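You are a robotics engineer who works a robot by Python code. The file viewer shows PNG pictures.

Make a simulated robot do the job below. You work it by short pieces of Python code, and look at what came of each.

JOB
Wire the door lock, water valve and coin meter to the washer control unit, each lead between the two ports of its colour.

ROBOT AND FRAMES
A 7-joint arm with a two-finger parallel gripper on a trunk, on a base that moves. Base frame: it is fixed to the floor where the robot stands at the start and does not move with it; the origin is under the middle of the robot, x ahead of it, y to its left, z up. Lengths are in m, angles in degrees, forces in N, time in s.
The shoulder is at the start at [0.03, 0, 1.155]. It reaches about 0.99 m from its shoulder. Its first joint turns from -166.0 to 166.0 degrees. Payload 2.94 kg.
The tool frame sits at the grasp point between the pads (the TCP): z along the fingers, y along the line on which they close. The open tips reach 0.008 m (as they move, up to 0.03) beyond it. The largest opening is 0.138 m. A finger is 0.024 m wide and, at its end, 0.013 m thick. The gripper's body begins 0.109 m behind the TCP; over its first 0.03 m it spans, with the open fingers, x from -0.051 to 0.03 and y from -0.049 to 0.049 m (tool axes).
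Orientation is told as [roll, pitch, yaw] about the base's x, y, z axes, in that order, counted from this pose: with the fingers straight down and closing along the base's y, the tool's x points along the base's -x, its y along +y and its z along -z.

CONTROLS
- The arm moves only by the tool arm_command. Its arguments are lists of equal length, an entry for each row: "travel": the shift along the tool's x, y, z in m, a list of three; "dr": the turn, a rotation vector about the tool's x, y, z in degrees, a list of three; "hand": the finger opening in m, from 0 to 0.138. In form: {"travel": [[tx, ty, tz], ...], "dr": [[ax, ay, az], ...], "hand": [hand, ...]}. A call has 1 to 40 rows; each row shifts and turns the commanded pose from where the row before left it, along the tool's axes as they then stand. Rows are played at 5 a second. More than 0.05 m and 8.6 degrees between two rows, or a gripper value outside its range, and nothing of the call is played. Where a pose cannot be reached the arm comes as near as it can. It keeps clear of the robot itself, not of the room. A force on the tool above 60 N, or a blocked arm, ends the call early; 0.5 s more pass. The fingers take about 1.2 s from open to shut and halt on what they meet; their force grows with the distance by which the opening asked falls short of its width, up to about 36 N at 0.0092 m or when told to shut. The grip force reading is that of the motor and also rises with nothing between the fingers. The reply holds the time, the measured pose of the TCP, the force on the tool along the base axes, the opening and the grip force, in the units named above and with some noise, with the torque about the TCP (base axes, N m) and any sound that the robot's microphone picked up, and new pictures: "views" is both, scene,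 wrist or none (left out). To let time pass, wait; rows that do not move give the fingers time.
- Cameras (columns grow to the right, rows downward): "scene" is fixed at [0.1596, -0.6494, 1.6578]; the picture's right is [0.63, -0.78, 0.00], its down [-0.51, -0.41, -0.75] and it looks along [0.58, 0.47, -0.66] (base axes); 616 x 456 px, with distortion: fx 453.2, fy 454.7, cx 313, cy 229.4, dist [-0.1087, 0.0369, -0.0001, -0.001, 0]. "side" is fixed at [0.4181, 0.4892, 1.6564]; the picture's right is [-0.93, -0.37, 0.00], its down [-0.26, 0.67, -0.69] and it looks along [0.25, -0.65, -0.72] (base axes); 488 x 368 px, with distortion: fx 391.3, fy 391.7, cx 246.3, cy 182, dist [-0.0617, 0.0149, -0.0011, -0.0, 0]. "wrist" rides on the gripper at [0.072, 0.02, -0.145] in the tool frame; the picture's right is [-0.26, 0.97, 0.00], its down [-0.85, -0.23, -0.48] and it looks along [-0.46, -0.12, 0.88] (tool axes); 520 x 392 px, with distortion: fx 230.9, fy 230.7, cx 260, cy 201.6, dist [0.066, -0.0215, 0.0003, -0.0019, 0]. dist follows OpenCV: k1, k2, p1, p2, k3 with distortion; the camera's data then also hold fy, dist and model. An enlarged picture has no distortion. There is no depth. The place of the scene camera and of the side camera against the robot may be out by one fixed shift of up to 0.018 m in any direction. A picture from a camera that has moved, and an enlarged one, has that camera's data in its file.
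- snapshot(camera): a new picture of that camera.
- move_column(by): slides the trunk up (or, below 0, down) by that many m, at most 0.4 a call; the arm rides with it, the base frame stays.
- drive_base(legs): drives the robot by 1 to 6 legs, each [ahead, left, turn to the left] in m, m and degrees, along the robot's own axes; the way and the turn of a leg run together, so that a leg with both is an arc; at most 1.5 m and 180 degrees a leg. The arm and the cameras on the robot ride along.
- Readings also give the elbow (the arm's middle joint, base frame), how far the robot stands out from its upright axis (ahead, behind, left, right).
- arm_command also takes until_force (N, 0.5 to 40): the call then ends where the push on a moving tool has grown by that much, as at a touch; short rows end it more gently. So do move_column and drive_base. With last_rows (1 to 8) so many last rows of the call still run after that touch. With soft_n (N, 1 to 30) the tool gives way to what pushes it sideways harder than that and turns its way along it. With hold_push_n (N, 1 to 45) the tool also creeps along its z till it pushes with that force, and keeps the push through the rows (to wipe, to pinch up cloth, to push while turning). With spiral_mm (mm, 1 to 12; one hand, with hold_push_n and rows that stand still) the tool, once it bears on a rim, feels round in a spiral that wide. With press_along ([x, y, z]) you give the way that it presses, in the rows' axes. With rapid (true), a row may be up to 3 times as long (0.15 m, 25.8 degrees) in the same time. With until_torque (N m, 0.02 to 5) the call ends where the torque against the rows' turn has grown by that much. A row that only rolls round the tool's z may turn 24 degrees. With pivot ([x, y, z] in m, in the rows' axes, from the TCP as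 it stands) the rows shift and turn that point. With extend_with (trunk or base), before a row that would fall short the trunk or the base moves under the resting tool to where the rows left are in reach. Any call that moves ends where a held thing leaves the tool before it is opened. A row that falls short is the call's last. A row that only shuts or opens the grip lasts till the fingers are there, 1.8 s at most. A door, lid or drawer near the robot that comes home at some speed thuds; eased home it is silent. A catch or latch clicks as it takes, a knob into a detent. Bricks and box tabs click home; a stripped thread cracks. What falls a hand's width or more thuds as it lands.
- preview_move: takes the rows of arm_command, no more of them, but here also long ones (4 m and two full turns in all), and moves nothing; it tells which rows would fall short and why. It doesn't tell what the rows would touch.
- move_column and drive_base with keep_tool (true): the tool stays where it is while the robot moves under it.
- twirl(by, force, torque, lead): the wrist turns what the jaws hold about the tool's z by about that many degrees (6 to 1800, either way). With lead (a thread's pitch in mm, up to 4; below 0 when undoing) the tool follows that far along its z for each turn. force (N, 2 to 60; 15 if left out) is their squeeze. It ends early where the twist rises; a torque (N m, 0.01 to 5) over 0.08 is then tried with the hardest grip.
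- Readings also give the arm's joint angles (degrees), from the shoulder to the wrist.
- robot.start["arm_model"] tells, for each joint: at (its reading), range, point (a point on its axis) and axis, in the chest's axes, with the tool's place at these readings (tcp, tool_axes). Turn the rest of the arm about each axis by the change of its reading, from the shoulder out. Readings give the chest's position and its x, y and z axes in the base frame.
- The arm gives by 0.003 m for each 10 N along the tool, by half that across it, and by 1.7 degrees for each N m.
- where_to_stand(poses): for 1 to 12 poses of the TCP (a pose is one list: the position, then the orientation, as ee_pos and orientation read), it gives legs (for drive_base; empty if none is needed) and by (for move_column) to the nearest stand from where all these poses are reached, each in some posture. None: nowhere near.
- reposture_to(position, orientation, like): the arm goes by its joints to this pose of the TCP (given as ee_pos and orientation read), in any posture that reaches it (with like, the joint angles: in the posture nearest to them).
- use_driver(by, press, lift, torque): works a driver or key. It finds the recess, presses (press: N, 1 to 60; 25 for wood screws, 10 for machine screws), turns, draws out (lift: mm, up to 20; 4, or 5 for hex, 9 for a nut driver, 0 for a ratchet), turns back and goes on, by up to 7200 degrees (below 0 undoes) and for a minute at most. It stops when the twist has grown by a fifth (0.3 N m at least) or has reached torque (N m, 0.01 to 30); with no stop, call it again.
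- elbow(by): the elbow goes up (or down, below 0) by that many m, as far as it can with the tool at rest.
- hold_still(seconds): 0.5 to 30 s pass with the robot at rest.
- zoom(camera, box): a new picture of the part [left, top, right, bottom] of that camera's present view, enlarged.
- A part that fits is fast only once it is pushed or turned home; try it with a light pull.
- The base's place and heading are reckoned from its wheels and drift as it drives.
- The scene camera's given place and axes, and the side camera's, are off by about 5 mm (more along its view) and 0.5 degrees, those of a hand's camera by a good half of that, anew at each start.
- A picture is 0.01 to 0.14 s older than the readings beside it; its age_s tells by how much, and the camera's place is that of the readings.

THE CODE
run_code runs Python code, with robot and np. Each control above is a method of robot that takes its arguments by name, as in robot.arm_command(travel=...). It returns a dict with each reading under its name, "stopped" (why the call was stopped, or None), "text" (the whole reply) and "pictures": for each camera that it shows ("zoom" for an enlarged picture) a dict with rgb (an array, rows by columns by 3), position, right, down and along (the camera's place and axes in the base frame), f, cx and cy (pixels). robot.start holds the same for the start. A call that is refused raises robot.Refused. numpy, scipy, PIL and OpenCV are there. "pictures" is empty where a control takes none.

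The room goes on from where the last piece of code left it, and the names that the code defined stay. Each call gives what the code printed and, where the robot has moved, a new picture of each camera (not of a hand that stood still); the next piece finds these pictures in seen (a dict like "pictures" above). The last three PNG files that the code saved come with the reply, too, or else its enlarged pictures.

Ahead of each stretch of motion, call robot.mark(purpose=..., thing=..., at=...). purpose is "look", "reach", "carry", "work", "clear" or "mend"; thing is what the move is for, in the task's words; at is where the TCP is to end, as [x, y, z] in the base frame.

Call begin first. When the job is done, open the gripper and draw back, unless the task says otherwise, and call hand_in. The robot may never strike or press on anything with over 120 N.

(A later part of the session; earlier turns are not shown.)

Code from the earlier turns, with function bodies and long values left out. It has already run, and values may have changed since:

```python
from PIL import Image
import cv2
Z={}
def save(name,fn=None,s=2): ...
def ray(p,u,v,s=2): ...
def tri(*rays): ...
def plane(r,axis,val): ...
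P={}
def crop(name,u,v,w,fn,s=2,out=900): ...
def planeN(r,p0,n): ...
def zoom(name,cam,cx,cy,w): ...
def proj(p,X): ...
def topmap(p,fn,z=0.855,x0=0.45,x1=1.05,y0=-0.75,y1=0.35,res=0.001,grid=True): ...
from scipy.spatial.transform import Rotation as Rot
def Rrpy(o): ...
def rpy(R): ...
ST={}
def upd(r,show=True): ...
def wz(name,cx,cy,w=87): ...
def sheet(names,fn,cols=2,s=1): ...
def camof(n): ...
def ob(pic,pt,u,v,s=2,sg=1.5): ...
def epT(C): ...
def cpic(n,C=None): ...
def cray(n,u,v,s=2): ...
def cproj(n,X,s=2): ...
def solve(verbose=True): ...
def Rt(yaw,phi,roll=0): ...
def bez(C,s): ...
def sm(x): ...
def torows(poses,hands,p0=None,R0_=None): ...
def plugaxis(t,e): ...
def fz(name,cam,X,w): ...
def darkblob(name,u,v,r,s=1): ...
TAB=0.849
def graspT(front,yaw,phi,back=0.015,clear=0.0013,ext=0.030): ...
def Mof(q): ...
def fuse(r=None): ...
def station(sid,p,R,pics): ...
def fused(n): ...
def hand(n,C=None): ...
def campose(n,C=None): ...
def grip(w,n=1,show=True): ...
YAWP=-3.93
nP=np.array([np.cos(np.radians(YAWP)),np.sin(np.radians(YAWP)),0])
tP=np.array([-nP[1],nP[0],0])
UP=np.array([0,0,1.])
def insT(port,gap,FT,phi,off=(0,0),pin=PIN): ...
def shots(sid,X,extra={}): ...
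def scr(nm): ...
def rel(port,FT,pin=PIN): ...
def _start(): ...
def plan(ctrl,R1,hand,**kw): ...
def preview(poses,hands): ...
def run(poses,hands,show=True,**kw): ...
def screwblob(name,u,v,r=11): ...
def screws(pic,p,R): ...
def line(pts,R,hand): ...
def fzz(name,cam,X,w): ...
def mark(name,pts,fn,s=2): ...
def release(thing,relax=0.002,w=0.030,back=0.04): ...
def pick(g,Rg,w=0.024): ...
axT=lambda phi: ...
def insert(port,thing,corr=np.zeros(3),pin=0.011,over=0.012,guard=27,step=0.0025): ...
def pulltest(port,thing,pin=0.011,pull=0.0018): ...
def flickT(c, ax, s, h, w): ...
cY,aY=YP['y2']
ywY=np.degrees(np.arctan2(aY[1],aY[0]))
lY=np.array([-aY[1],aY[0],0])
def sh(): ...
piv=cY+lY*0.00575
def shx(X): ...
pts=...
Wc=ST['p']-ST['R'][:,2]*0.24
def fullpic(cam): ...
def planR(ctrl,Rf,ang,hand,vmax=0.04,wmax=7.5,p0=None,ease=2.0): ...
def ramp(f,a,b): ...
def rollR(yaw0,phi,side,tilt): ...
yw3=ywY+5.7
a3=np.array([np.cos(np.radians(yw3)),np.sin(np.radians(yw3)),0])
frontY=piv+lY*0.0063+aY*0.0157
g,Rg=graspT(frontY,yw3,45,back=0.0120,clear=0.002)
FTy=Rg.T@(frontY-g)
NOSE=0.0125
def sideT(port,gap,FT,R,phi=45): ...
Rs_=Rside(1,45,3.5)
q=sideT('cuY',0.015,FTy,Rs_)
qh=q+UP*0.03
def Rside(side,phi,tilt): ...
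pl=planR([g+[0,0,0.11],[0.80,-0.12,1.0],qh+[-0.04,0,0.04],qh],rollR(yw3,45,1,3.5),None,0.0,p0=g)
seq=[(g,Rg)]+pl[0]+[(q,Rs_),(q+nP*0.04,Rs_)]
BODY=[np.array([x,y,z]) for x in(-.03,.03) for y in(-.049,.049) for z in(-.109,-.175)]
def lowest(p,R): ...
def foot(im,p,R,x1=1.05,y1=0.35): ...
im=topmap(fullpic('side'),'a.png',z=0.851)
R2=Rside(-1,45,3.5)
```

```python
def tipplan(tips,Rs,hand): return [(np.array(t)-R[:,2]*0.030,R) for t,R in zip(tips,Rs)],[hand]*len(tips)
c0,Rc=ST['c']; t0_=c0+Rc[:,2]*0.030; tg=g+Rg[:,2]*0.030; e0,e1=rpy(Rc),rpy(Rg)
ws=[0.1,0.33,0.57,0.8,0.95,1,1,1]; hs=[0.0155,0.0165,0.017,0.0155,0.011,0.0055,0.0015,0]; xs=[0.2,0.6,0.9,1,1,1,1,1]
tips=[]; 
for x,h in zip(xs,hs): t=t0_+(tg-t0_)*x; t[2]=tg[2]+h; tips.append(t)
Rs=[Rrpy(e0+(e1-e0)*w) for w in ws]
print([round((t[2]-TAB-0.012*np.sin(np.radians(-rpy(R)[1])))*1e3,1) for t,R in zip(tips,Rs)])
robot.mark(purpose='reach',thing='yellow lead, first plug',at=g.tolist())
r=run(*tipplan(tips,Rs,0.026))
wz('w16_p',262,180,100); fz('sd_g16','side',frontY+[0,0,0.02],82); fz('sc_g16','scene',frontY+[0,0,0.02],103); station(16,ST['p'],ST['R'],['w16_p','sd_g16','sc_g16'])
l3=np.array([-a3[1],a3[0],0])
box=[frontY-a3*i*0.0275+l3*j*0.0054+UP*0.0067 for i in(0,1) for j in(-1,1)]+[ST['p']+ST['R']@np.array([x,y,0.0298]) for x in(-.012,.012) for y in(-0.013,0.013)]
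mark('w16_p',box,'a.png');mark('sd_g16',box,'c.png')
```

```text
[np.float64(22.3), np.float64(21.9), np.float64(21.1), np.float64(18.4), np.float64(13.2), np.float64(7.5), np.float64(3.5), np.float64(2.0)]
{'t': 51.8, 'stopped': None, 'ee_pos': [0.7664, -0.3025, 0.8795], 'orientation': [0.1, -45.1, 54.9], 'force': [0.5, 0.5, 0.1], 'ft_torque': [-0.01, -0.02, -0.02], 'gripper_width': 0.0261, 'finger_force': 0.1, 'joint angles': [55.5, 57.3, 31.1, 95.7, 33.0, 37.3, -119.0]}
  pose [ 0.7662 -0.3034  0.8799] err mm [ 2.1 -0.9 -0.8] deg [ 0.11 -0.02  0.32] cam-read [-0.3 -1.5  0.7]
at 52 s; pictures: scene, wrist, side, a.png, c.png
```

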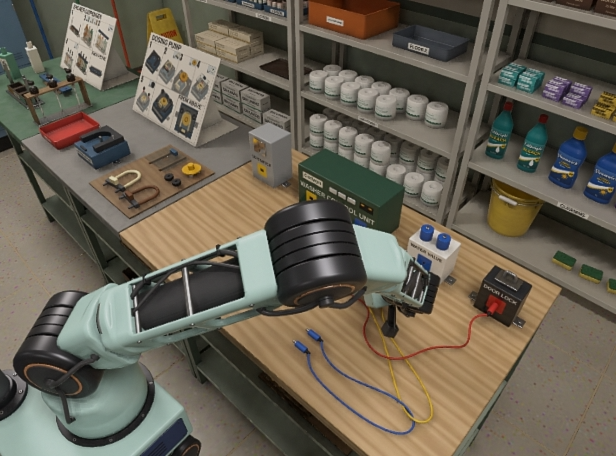

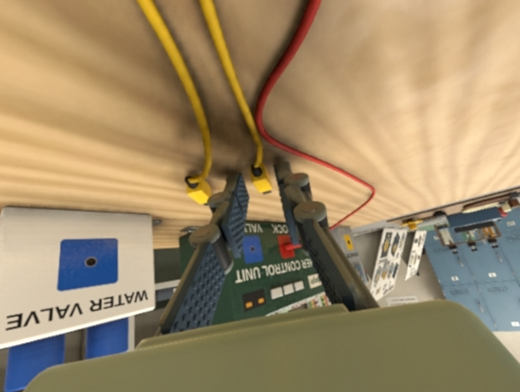

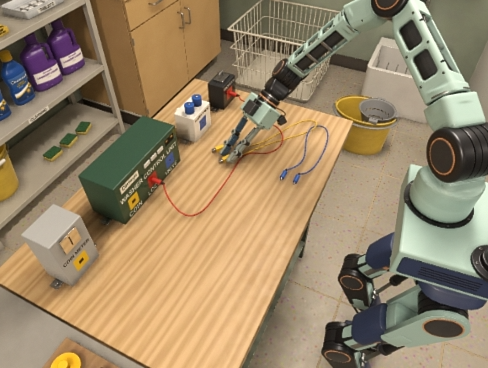

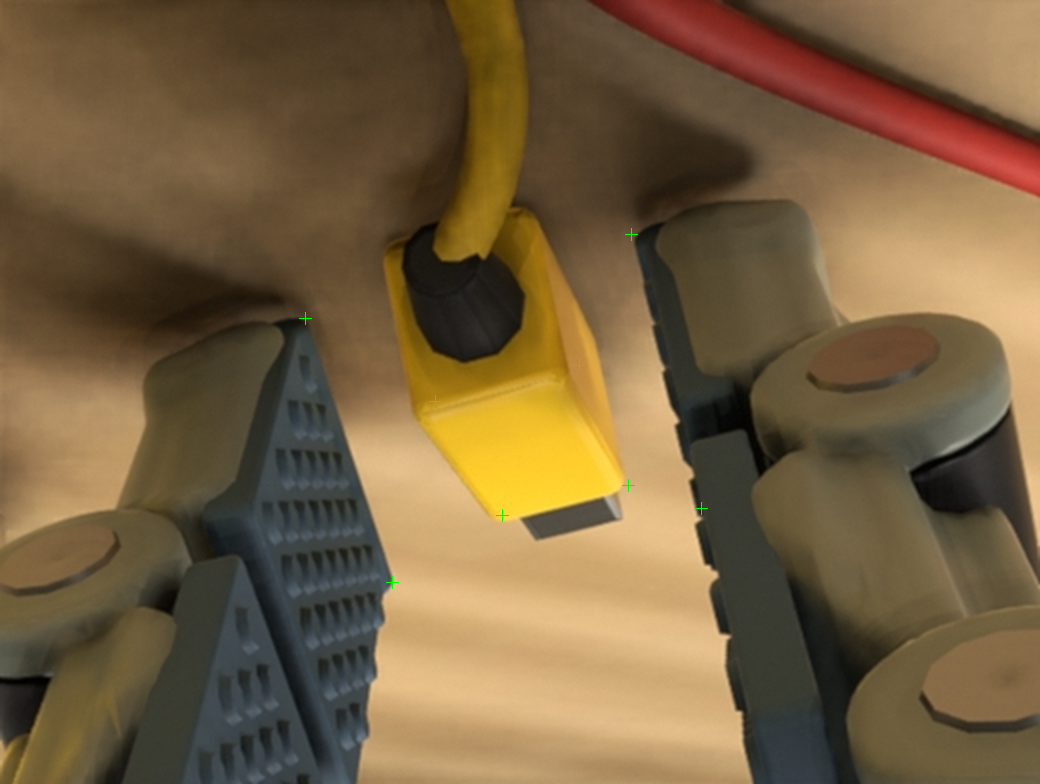

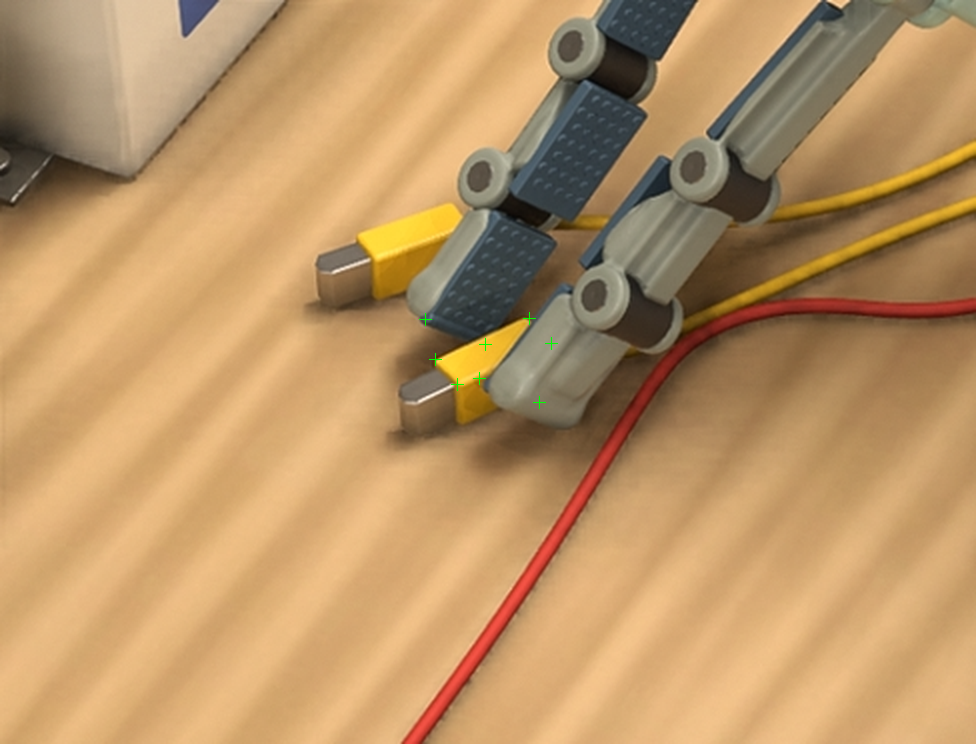

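```python
c0,Rc=ST['c']; c1=c0+l3*0.0018-a3*0.0004
r=run([(c1,Rc)]*3,[0.02,0.0,0.0])
wz('w17_p',262,180,90); fz('sd_g17','side',frontY+[0,0,0.02],82); station(17,ST['p'],ST['R'],['w17_p','sd_g17'])
save('w17_p','a.png');save('sd_g17','c.png')
print(ST['R'].T@(frontY-ST['p']))
```

```text
{'t': 52.7, 'stopped': None, 'ee_pos': [0.7639, -0.3011, 0.8802], 'orientation': [0.0, -45.1, 54.9], 'force': [-0.2, 0.3, 0.1], 'ft_torque': [0.0, 0.0, -0.01], 'gripper_width': 0.0121, 'finger_force': 35.8, 'joint angles': [55.7, 57.1, 31.3, 96.2, 33.1, 37.0, -119.2]}
  pose [ 0.7638 -0.3023  0.8802] err mm [ 1.4 -0.5 -0.4] deg [ 0.05 -0.07  0.22] cam-read [-0.2 -2.   0.1]
  >> ['mean force: [-0.22, -0.18, 0.28]']
[-0.00642263 -0.00050664  0.04050298]
at 53 s; pictures: scene, wrist, side, a.png, c.png
```

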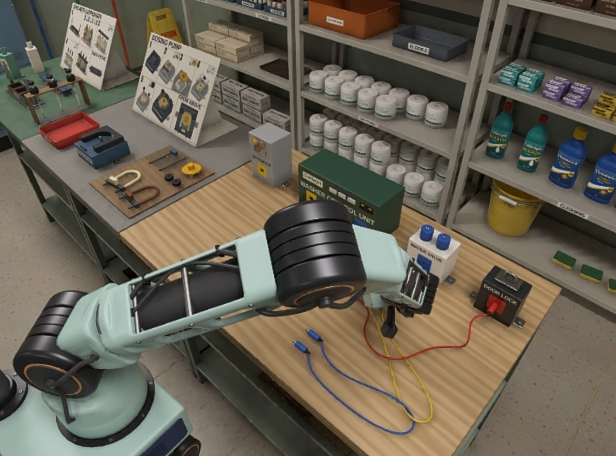

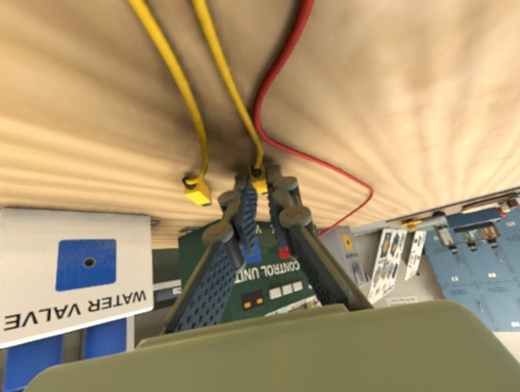

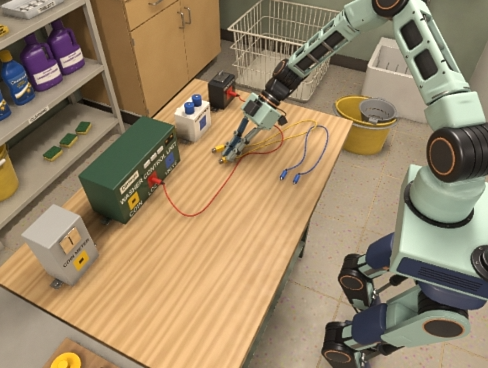

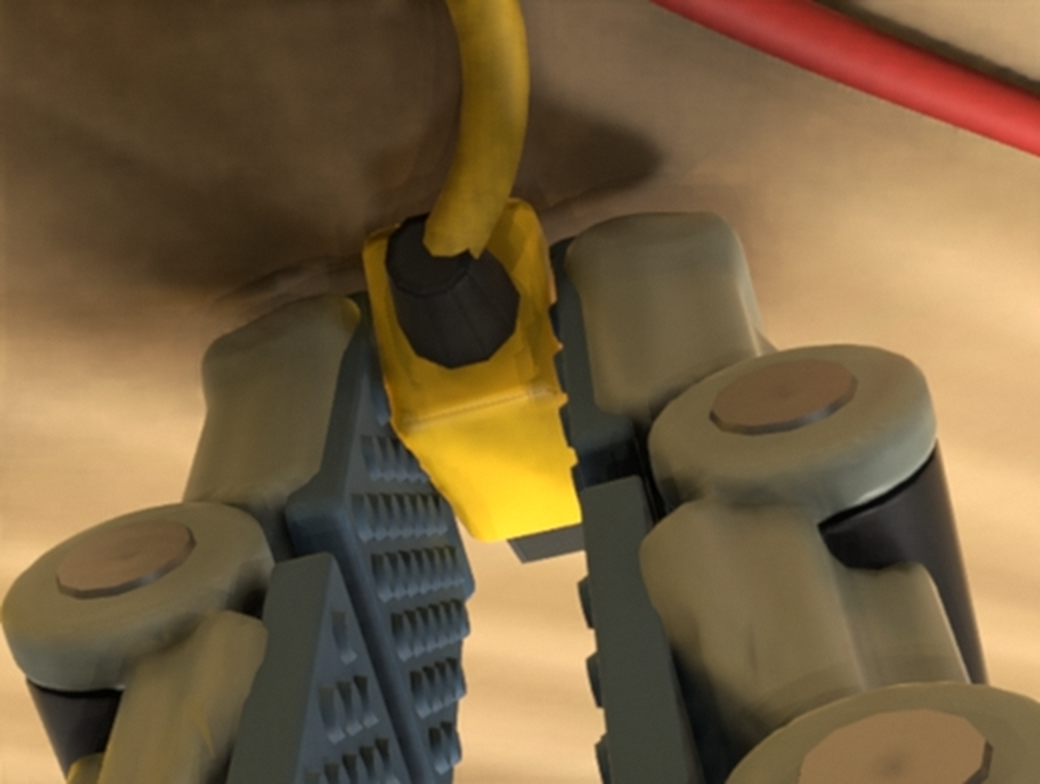

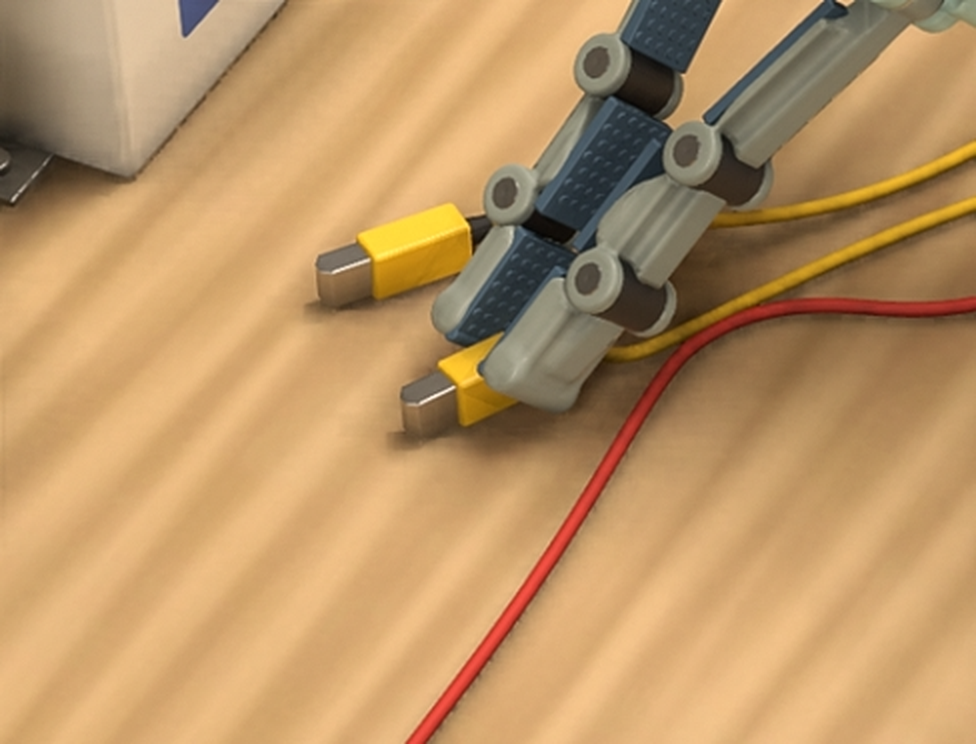

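```python
FTy=np.array([-0.0064,0,0.0405]); Rs_=Rside(1,45,3.5); q=sideT('cuY',0.014,FTy,Rs_); qh=q+UP*0.02
c0=ST['c'][0]
pl=planR([c0+[0,0,0.11],[0.79,-0.12,1.0],qh+[-0.04,0,0.045],qh],rollR(yw3,45,1,3.5),None,0.0,wmax=6.5)
preview(*pl)
robot.mark(purpose='carry',thing='yellow lead, first plug, to the control unit COIN port',at=q.tolist())
r=run(*pl); print(r['elbow'],lowest(ST['p'],ST['R']))
def shots2(sid,X):
    wz('w%s_p'%sid,265,190,100); fz('sc_g%s'%sid,'scene',X,103); fz('sd_g%s'%sid,'side',X,82)
    station(sid,ST['p'],ST['R'],['w%s_p'%sid,'sc_g%s'%sid,'sd_g%s'%sid])
def nosepts(FT,phi=45):
    ax=axT(phi); b=np.array([ax[2],0,-ax[0]]); y=np.array([0,1.,0])
    return [FT+ax*NOSE+b*i*0.006+y*j*0.0017 for i in(-1,1) for j in(-1,1)]+[FT-ax*0.0375]
def show3(sid,port,FT):
    pts=[ST['p']+ST['R']@x for x in nosepts(FT)]+[P[port]+tP*i*0.0065+UP*j*0.0045 for i in(-1,1) for j in(-1,1)]+[ST['p']+ST['R']@scr(s+k) for s in '+-' for k in('tr','tf','br','bf') if (ST['R'][2,1]>0)==(s=='+')]
    mark('w%s_p'%sid,pts[:9],'a.png');mark('sc_g%s'%sid,pts,'b.png');mark('sd_g%s'%sid,pts,'c.png')
shots2(18,P['cuY']+[-0.04,0.02,0.01]); show3(18,'cuY',FTy)
```

```text
every row is in reach
{'t': 57.3, 'stopped': None, 'ee_pos': [0.8597, 0.0104, 0.9166], 'orientation': [-86.5, 0.2, 41.3], 'force': [-0.4, 0.3, -0.4], 'ft_torque': [0.01, 0.01, 0.02], 'gripper_width': 0.0121, 'finger_force': 35.6, 'joint angles': [-27.6, 82.6, 23.8, 60.4, 69.7, -99.3, -131.8]}
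  pose [0.8589 0.0112 0.9164] err mm [-1.2 -0.8 -0.1] deg [-0.11  0.06  0.35] cam-read [-1.3  1.4 -0.3]
[0.526, 0.002, 1.1679] 0.025024130351710028
at 57 s; pictures: scene, wrist, side, a.png, b.png, c.png
```

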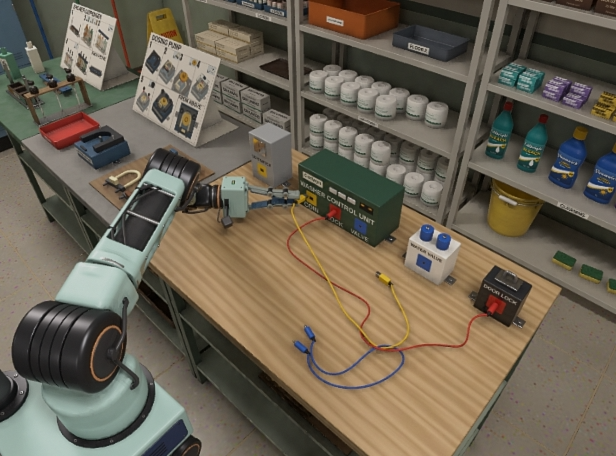

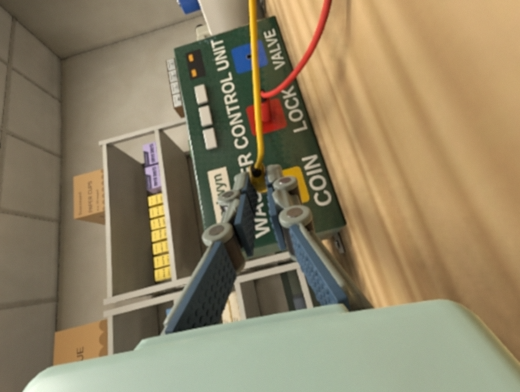

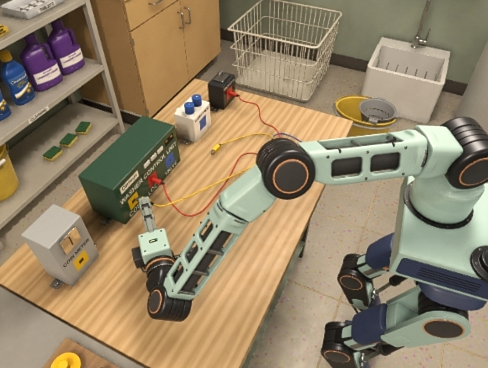

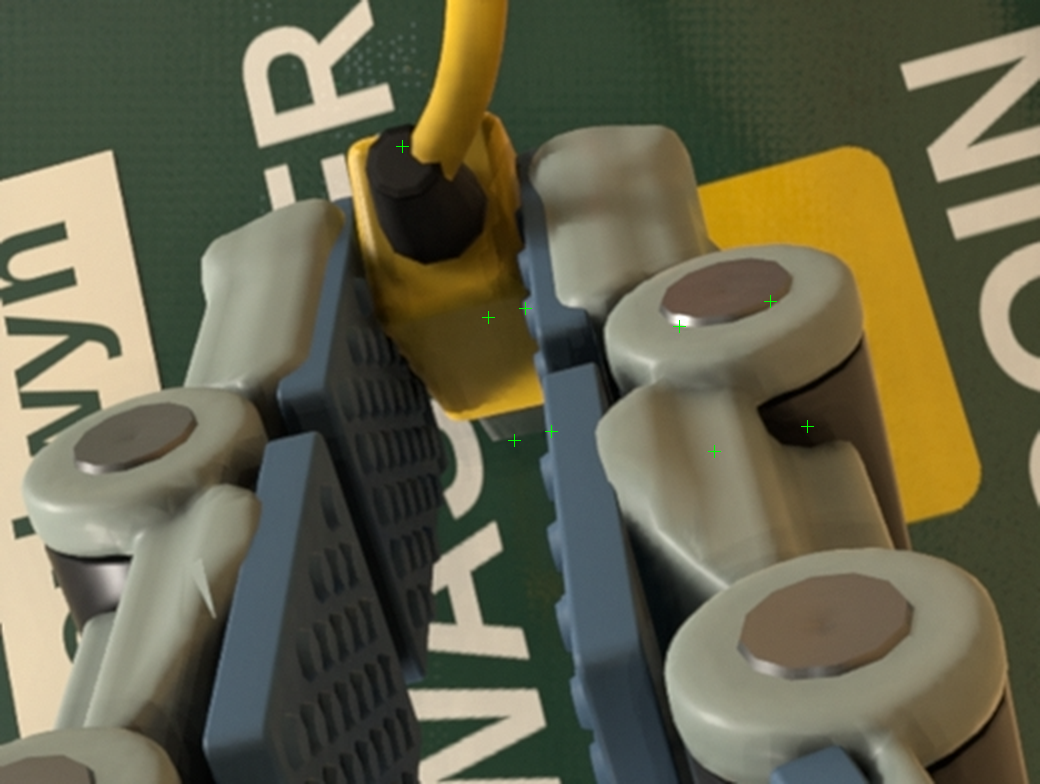

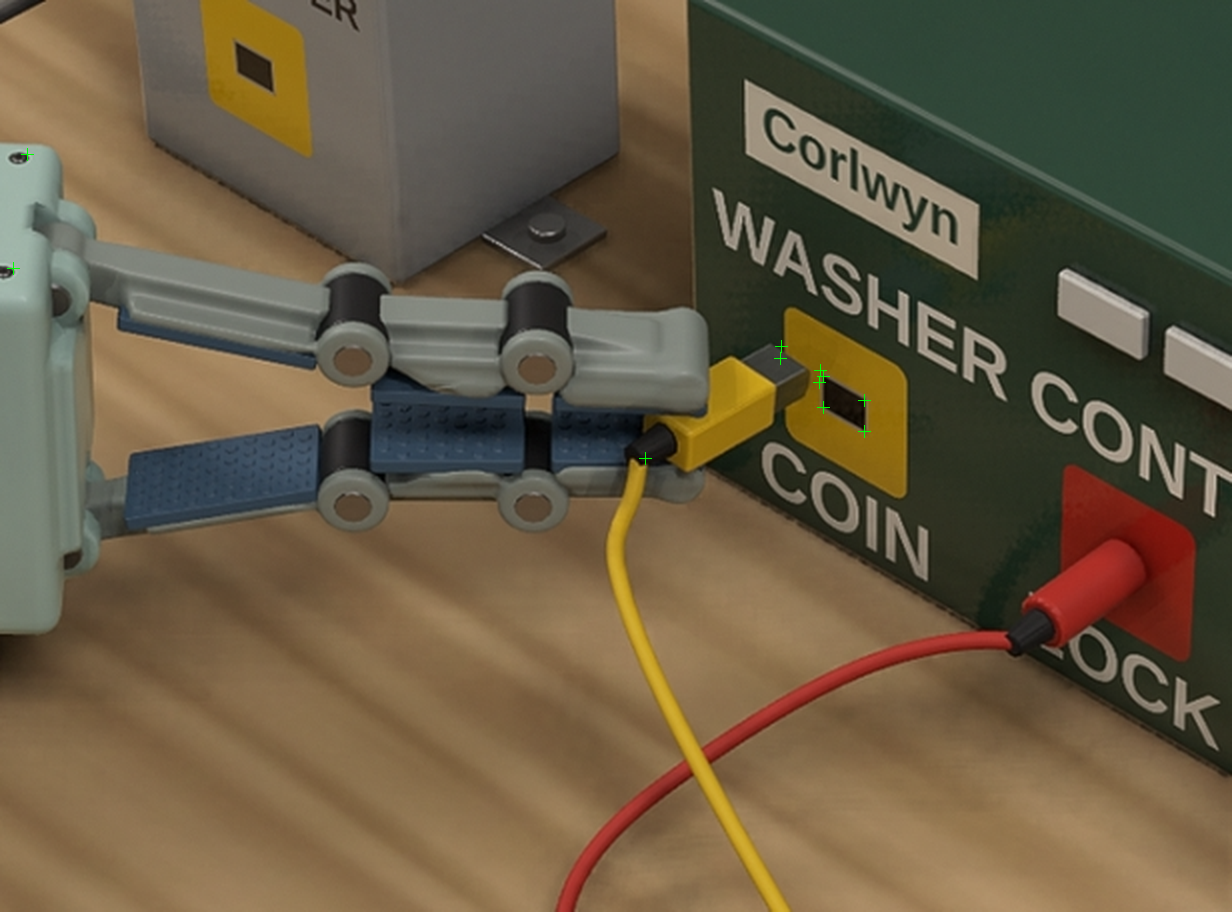

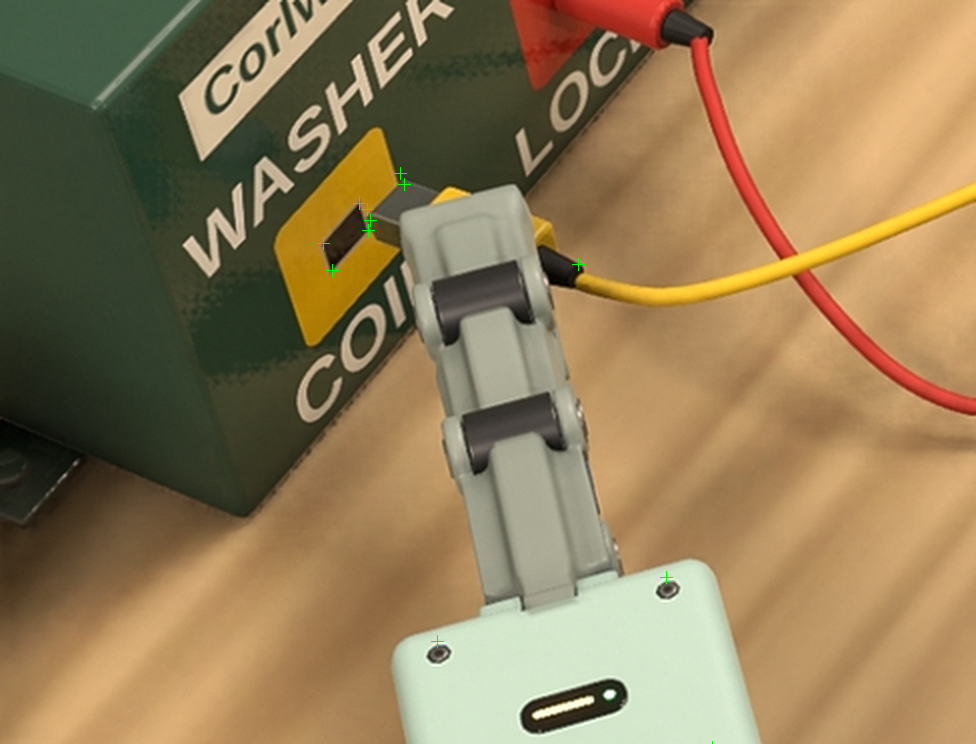

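```python
crop('sc_g18',760,400,300,'a.png'); crop('sd_g18',430,230,300,'b.png')
topmap(fullpic('scene'),'c.png',z=0.851)
```

```text
a.png origin 610.0 250.0 scale 3.0
b.png origin 280.0 80.0 scale 3.0
at 57 s; pictures: a.png, b.png, c.png
```

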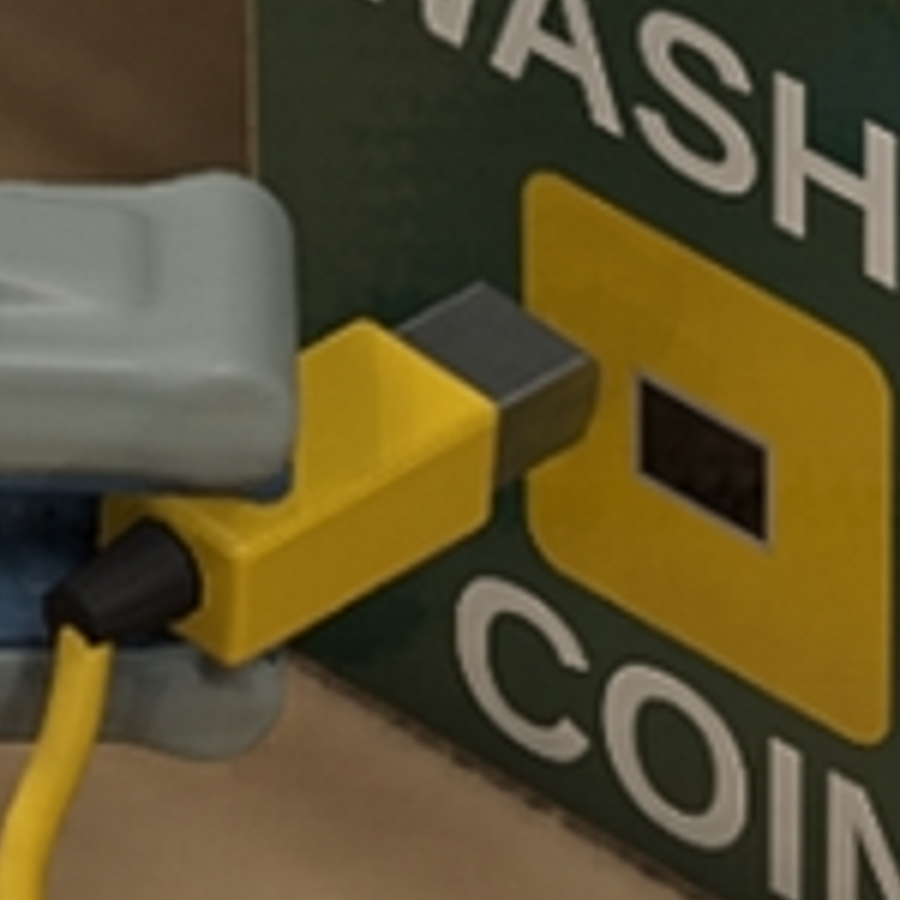

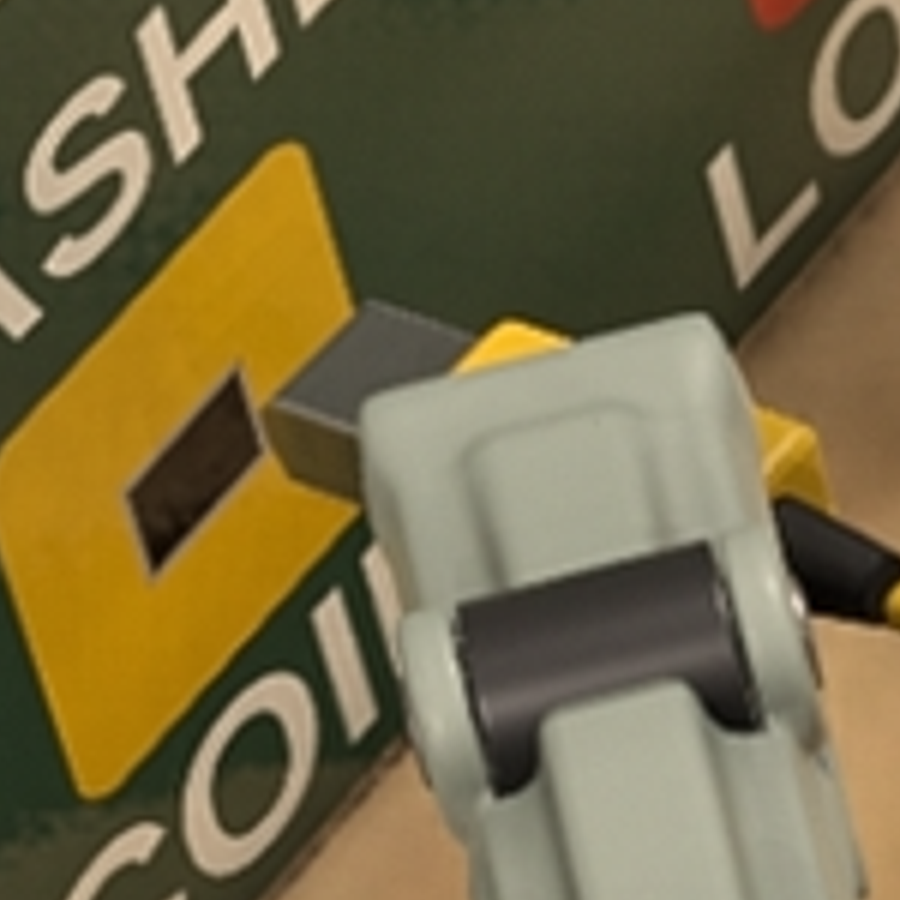

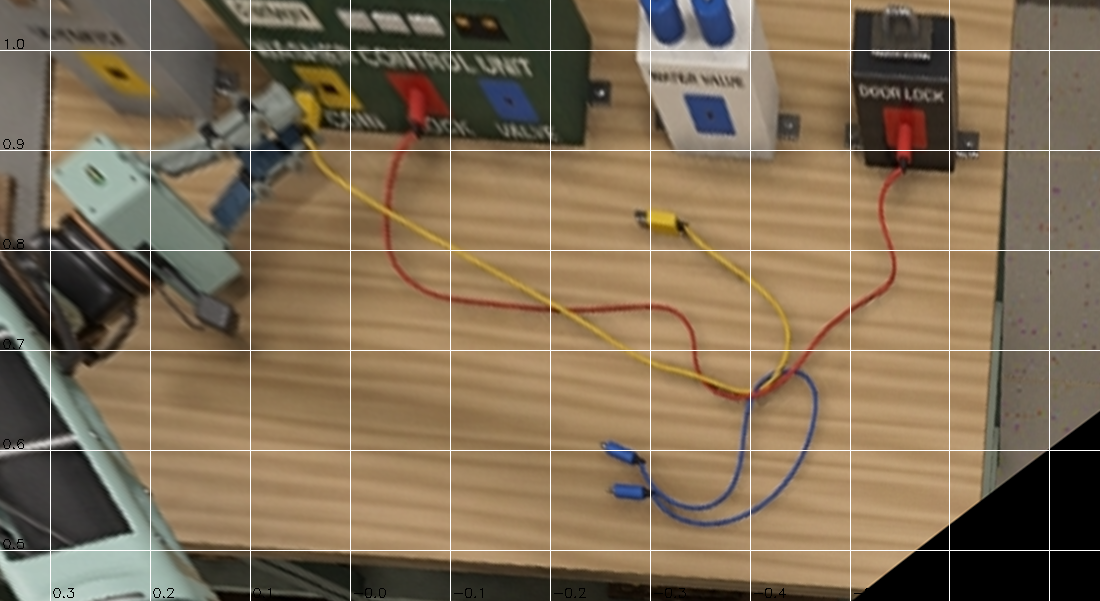

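```python
def wall(X,port): d=X-P[port]; return np.array([d@nP,d@tP,d[2]])*1e3
def cc(o,uv,k=3): return np.array([o[0]+(uv[0]+0.5)/k-0.5,o[1]+(uv[1]+0.5)/k-0.5])
oA,oB=(610,250),(280,80)
dA=cc(oA,(703,459))-cproj('sc_g18',P['cuY']); dB=cc(oB,(197,472))-cproj('sd_g18',P['cuY']); print(dA,dB)
F={}
for k,(u,v) in dict(nl=((482,284),(274,405)),nr=((588,357),(372,299)),bfr=((497,405),(508,320)),brr=((236,549),(808,430))).items():
    X,e=tri(cray('sc_g18',*(cc(oA,u)-dA)),cray('sd_g18',*(cc(oB,v)-dB))); F[k]=X; print(k,wall(X,'cuY').round(1),round(e[0]*2e3,2))
b=np.array([0.7071,0,0.7071]); 
tipw=ST['p']+ST['R']@(FTy+axT(45)*NOSE); print('model tip',wall(tipw,'cuY').round(1),'model top mid 2mm back',wall(ST['p']+ST['R']@(FTy+axT(45)*(NOSE-0.002)-np.array([0,0.004,0])),'cuY').round(1))
for k,(u,v) in {'-bf':((19,158),(438,653)),'-br':((5,271),(667,589))}.items():
    X,e=tri(cray('sc_g18',*(np.array(u)-dA)),cray('sd_g18',*(np.array(v)-dB))); print(k,(wall(X,'cuY')-wall(ST['p']+ST['R']@scr(k),'cuY')).round(1),e[0]*2e3, 'height over table',X[2]-TAB)
```

```text
[ 0.52834091 -0.70887791] [-0.27586464  0.5778925 ]
nl [-17.3   6.6  22.7] 0.2
nr [-17.5  -4.9  22.2] 0.42
bfr [-28.8  -6.1  24.4] 0.04
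brr [-55.6  -5.4  26. ] 0.43
model tip [-15.   -0.6  19.9] model top mid 2mm back [-16.8  -0.8  23.9]
-bf [-1.3  1.5 -1. ] 0.3256620848111481 height over table 0.12144403283729732
-br [-1.1  1.6 -1. ] 0.049284953101855364 height over table 0.1215391135071987
at 57 s; pictures: none, as the robot has not moved
```

```python
def movetip(d,dyaw=0,dtilt=0,fr=(0.2,0.5,0.78,0.95,1.0),FT=None,hand=0.0,**kw):
    c0,Rc=ST['c']; T=FT+axT(45)*NOSE; t0_=c0+Rc@T; poses=[]
    sg=1 if (Rc@Rot.from_rotvec([0.01,0,0]).as_matrix())[2,2]<Rc[2,2] else -1
    for f in fr:
        R=Rot.from_rotvec([0,0,np.radians(dyaw*f)]).as_matrix()@Rc@Rot.from_rotvec([sg*np.radians(dtilt*f),0,0]).as_matrix()
        poses.append((t0_+(nP*d[0]+tP*d[1]+UP*d[2])*1e-3*f-R@T,R))
    return run(poses,[hand]*len(poses),**kw)
r=movetip((12,-0.85,-18.3),dyaw=0.9,fr=(0.15,0.38,0.6,0.8,0.93,1.0),FT=FTy,until_force=6); print(lowest(ST['p'],ST['R']))
shots2(19,P['cuY']+[-0.04,0.02,0.01])
crop('sc_g19',760,430,300,'a.png'); crop('sd_g19',410,250,300,'b.png'); save('w19_p','c.png')
```

```text
{'t': 59.0, 'stopped': None, 'ee_pos': [0.8721, 0.0106, 0.8994], 'orientation': [-86.4, 0.0, 42.3], 'force': [-0.9, 1.0, -0.1], 'ft_torque': [0.02, -0.01, -0.01], 'gripper_width': 0.0121, 'finger_force': 35.7, 'joint angles': [-27.9, 85.8, 23.0, 55.8, 68.6, -97.0, -132.9]}
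  pose [0.8716 0.0122 0.8991] err mm [0.1 2.6 0.8] deg [ 0.09 -0.01  0.36] cam-read [-0.8  2.7 -0.5]
0.007897411694505752
a.png origin 610.0 280.0 scale 3.0
b.png origin 260.0 100.0 scale 3.0
at 59 s; pictures: scene, wrist, side, a.png, b.png, c.png
```

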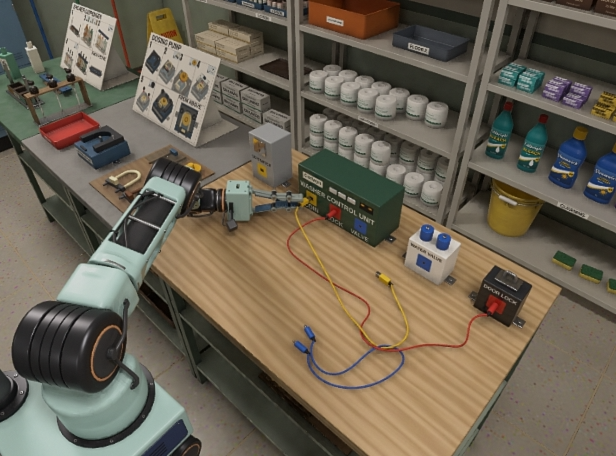

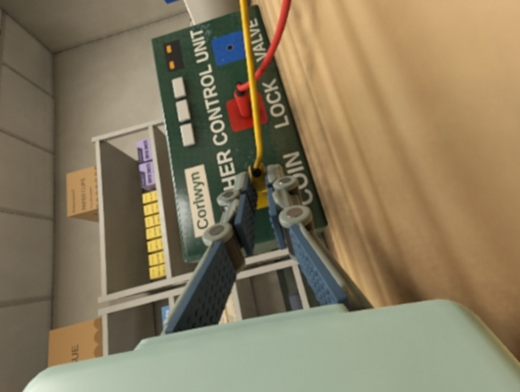

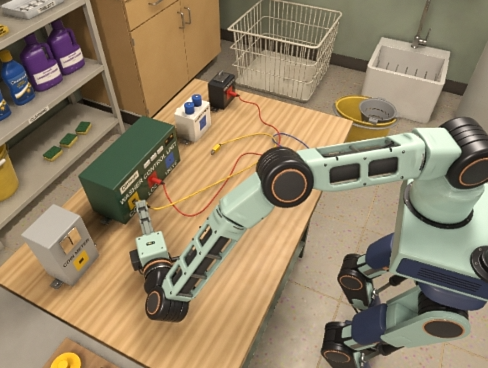

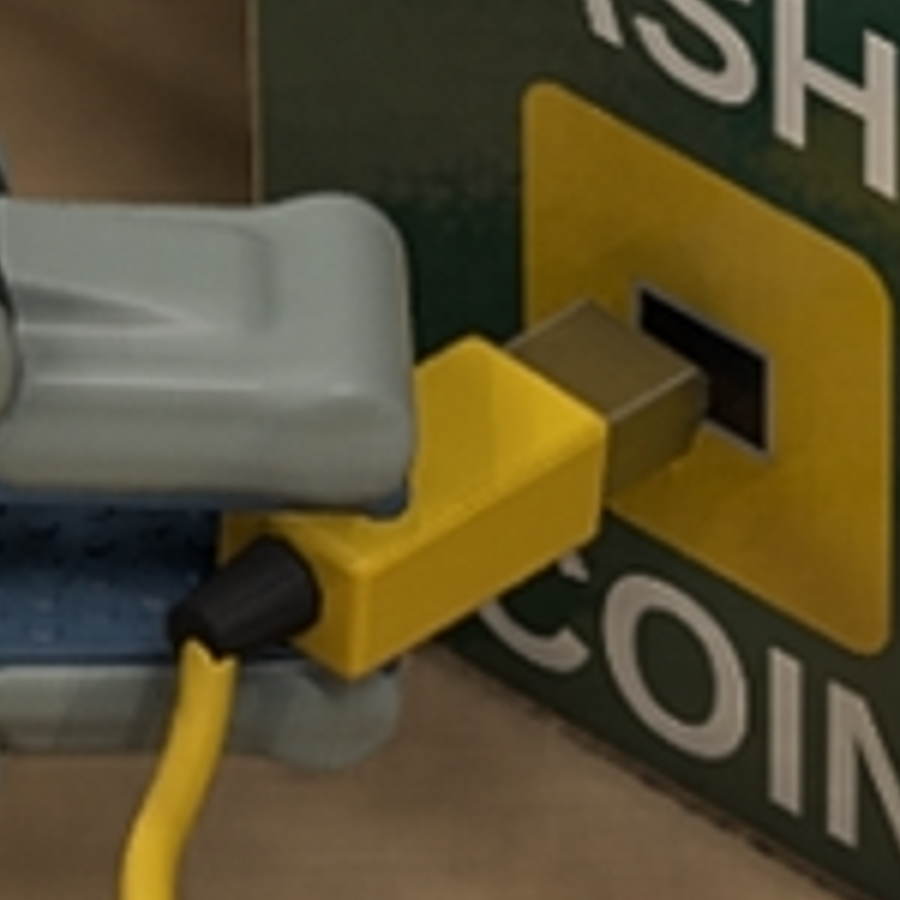

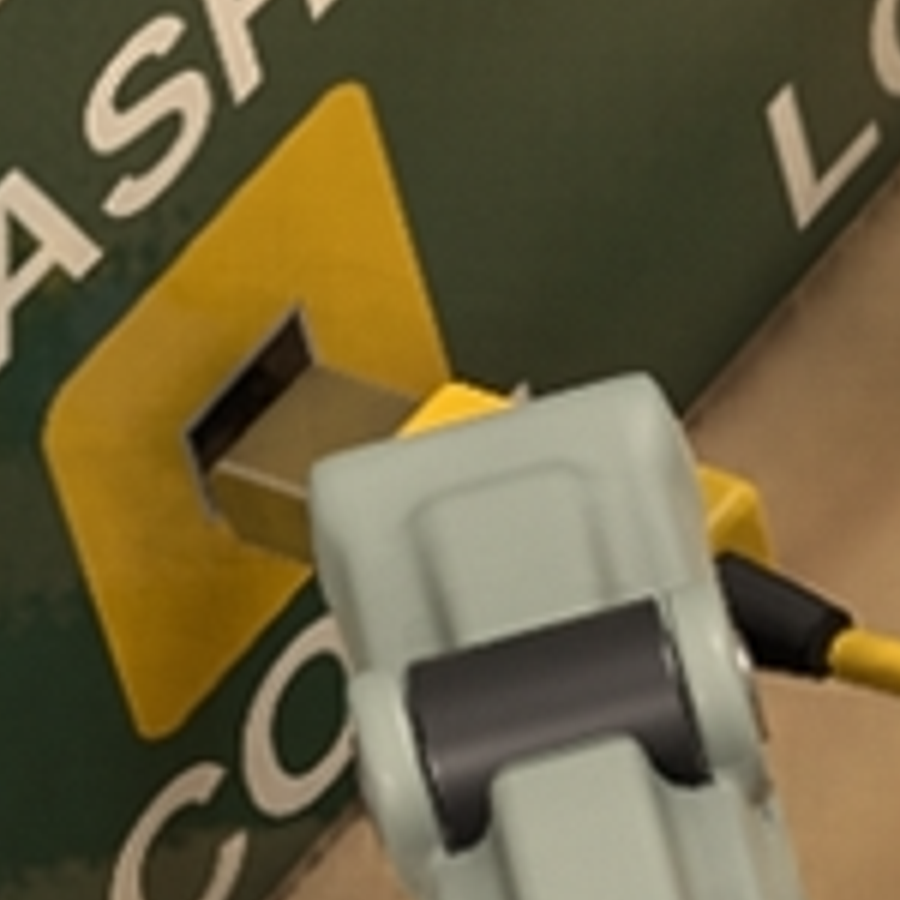

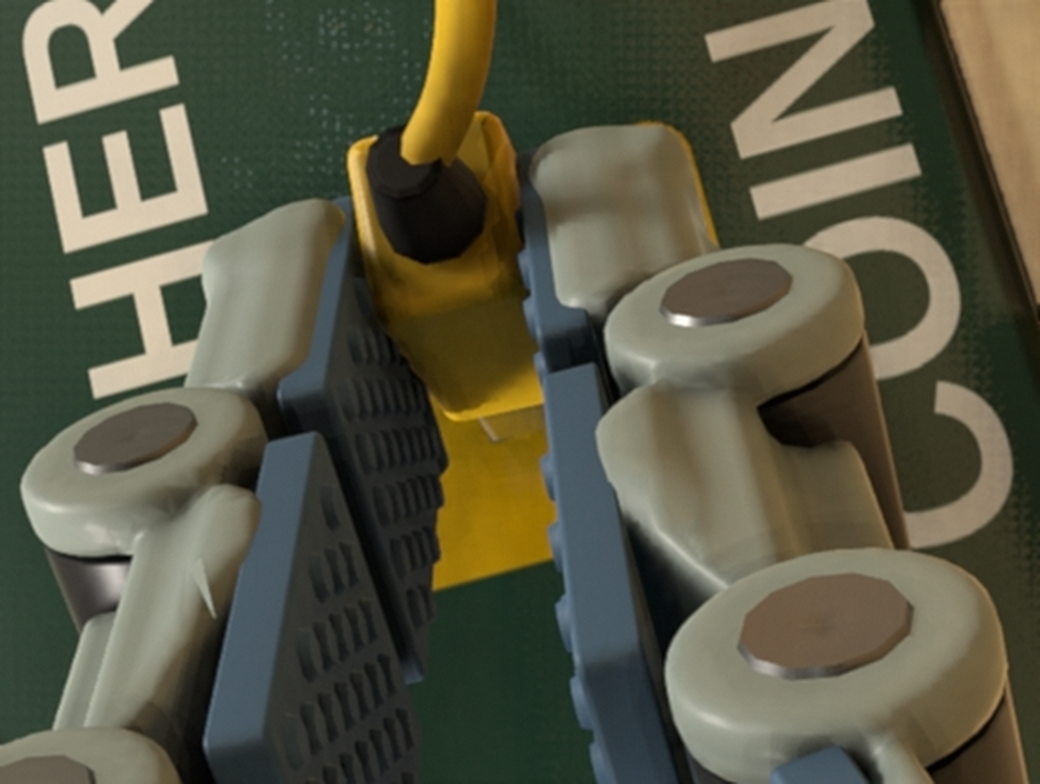

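```python
oA,oB=(610,280),(260,100)
F={}
for k,(u,v) in dict(nl=((587,300),(217,464)),nr=((698,371),(319,365)),bfr=((608,422),(452,381)),brr=((361,567),(748,487))).items():
    X,e=tri(cray('sc_g19',*(cc(oA,u)-dA)),cray('sd_g19',*(cc(oB,v)-dB))); F[k]=X; print(k,wall(X,'cuY').round(1),round(e[0]*2e3,2))
for k,(u,v) in dict(htl=((640,287),(189,440)),htr=((766,359),(299,309))).items():
    X,e=tri(cray('sc_g19',*(cc(oA,u)-dA)),cray('sd_g19',*(cc(oB,v)-dB))); print(k,wall(X,'cuY').round(1),round(e[0]*2e3,2))
for x in (FTy+axT(45)*0.0105,):
    print('model',wall(ST['p']+ST['R']@(x-np.array([0,0.004,0])),'cuY').round(1))
print(cproj('w19_p',P['cuY']+tP*0.0065+UP*0.0045),cproj('w19_p',P['cuY']+tP*0.0065-UP*0.0045))
```

```text
nl [-3.9  8.3  4.6] 0.31
nr [-4.  -3.3  3.8] 0.0
bfr [-15.4  -4.7   6.1] 0.08
brr [-41.9  -4.5   7.5] 0.37
htl [0.1 6.8 4.1] 0.34
htr [-0.  -6.6  4.5] 0.13
model [-3.8  1.8  6.5]
[511.83963495 431.68794523] [608.82341123 405.35028473]
at 59 s; pictures: none, as the robot has not moved
```

```python
r=movetip((0.6,-2.3,0),fr=(0.5,1.0),FT=FTy,until_force=5)
shots2(20,P['cuY']+[-0.04,0.02,0.01])
crop('sc_g20',760,430,300,'a.png'); crop('sd_g20',410,250,300,'b.png')
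def track(ref,new,u,v,h=18,srch=30):
    # u,v in the 2x picture; shift of that patch from ref to new, in 2x pixels
    A=cv2.resize(Z[ref]['rgb'],None,fx=4,fy=4,interpolation=cv2.INTER_CUBIC);B=cv2.resize(Z[new]['rgb'],None,fx=4,fy=4,interpolation=cv2.INTER_CUBIC)
    u,v,h,s=int(u*2),int(v*2),h*2,srch*2
    m=cv2.matchTemplate(B[v-h-s:v+h+s,u-h-s:u+h+s],A[v-h:v+h,u-h:u+h],cv2.TM_CCOEFF_NORMED); _,mx,_,loc=cv2.minMaxLoc(m)
    return (np.array(loc)-s)/2,mx
pa,pb=cc(oA,(361,567)),cc(oB,(560,560))
def shift3(ref,new):
    sa,ma=track('sc_g%s'%ref,'sc_g%s'%new,*cc(oA,(400,480)),h=35); sb,mb=track('sd_g%s'%ref,'sd_g%s'%new,*cc(oB,(530,560)),h=35)
    X0=F['bfr']; ua,ub=cproj('sc_g%s'%ref,X0),cproj('sd_g%s'%ref,X0)
    X1,e=tri(cray('sc_g%s'%new,*(ua+sa)),cray('sd_g%s'%new,*(ub+sb))); d=X1-X0
    print('shift',np.round([d@nP*1e3,d@tP*1e3,d[2]*1e3],2),'match',round(ma,2),round(mb,2),'gap',round(e[0]*2e3,2)); return d
d=shift3(19,20)
```

```text
{'t': 59.8, 'stopped': None, 'ee_pos': [0.8707, 0.0087, 0.8977], 'orientation': [-86.3, -0.1, 42.3], 'force': [-0.3, 0.6, -0.7], 'ft_torque': [0.01, 0.01, -0.03], 'gripper_width': 0.0121, 'finger_force': 35.8, 'joint angles': [-27.7, 85.6, 22.9, 56.3, 68.6, -96.9, -132.5]}
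  pose [0.8706 0.0091 0.8984] err mm [-1.5  1.8  0.1] deg [ 0.18 -0.03  0.33] cam-read [-0.2  0.7  1.2]
a.png origin 610.0 280.0 scale 3.0
b.png origin 260.0 100.0 scale 3.0
shift [ 0.2  -2.33 -0.56] match 1.0 1.0 gap 0.08
at 60 s; pictures: scene, wrist, side, a.png, b.png
```

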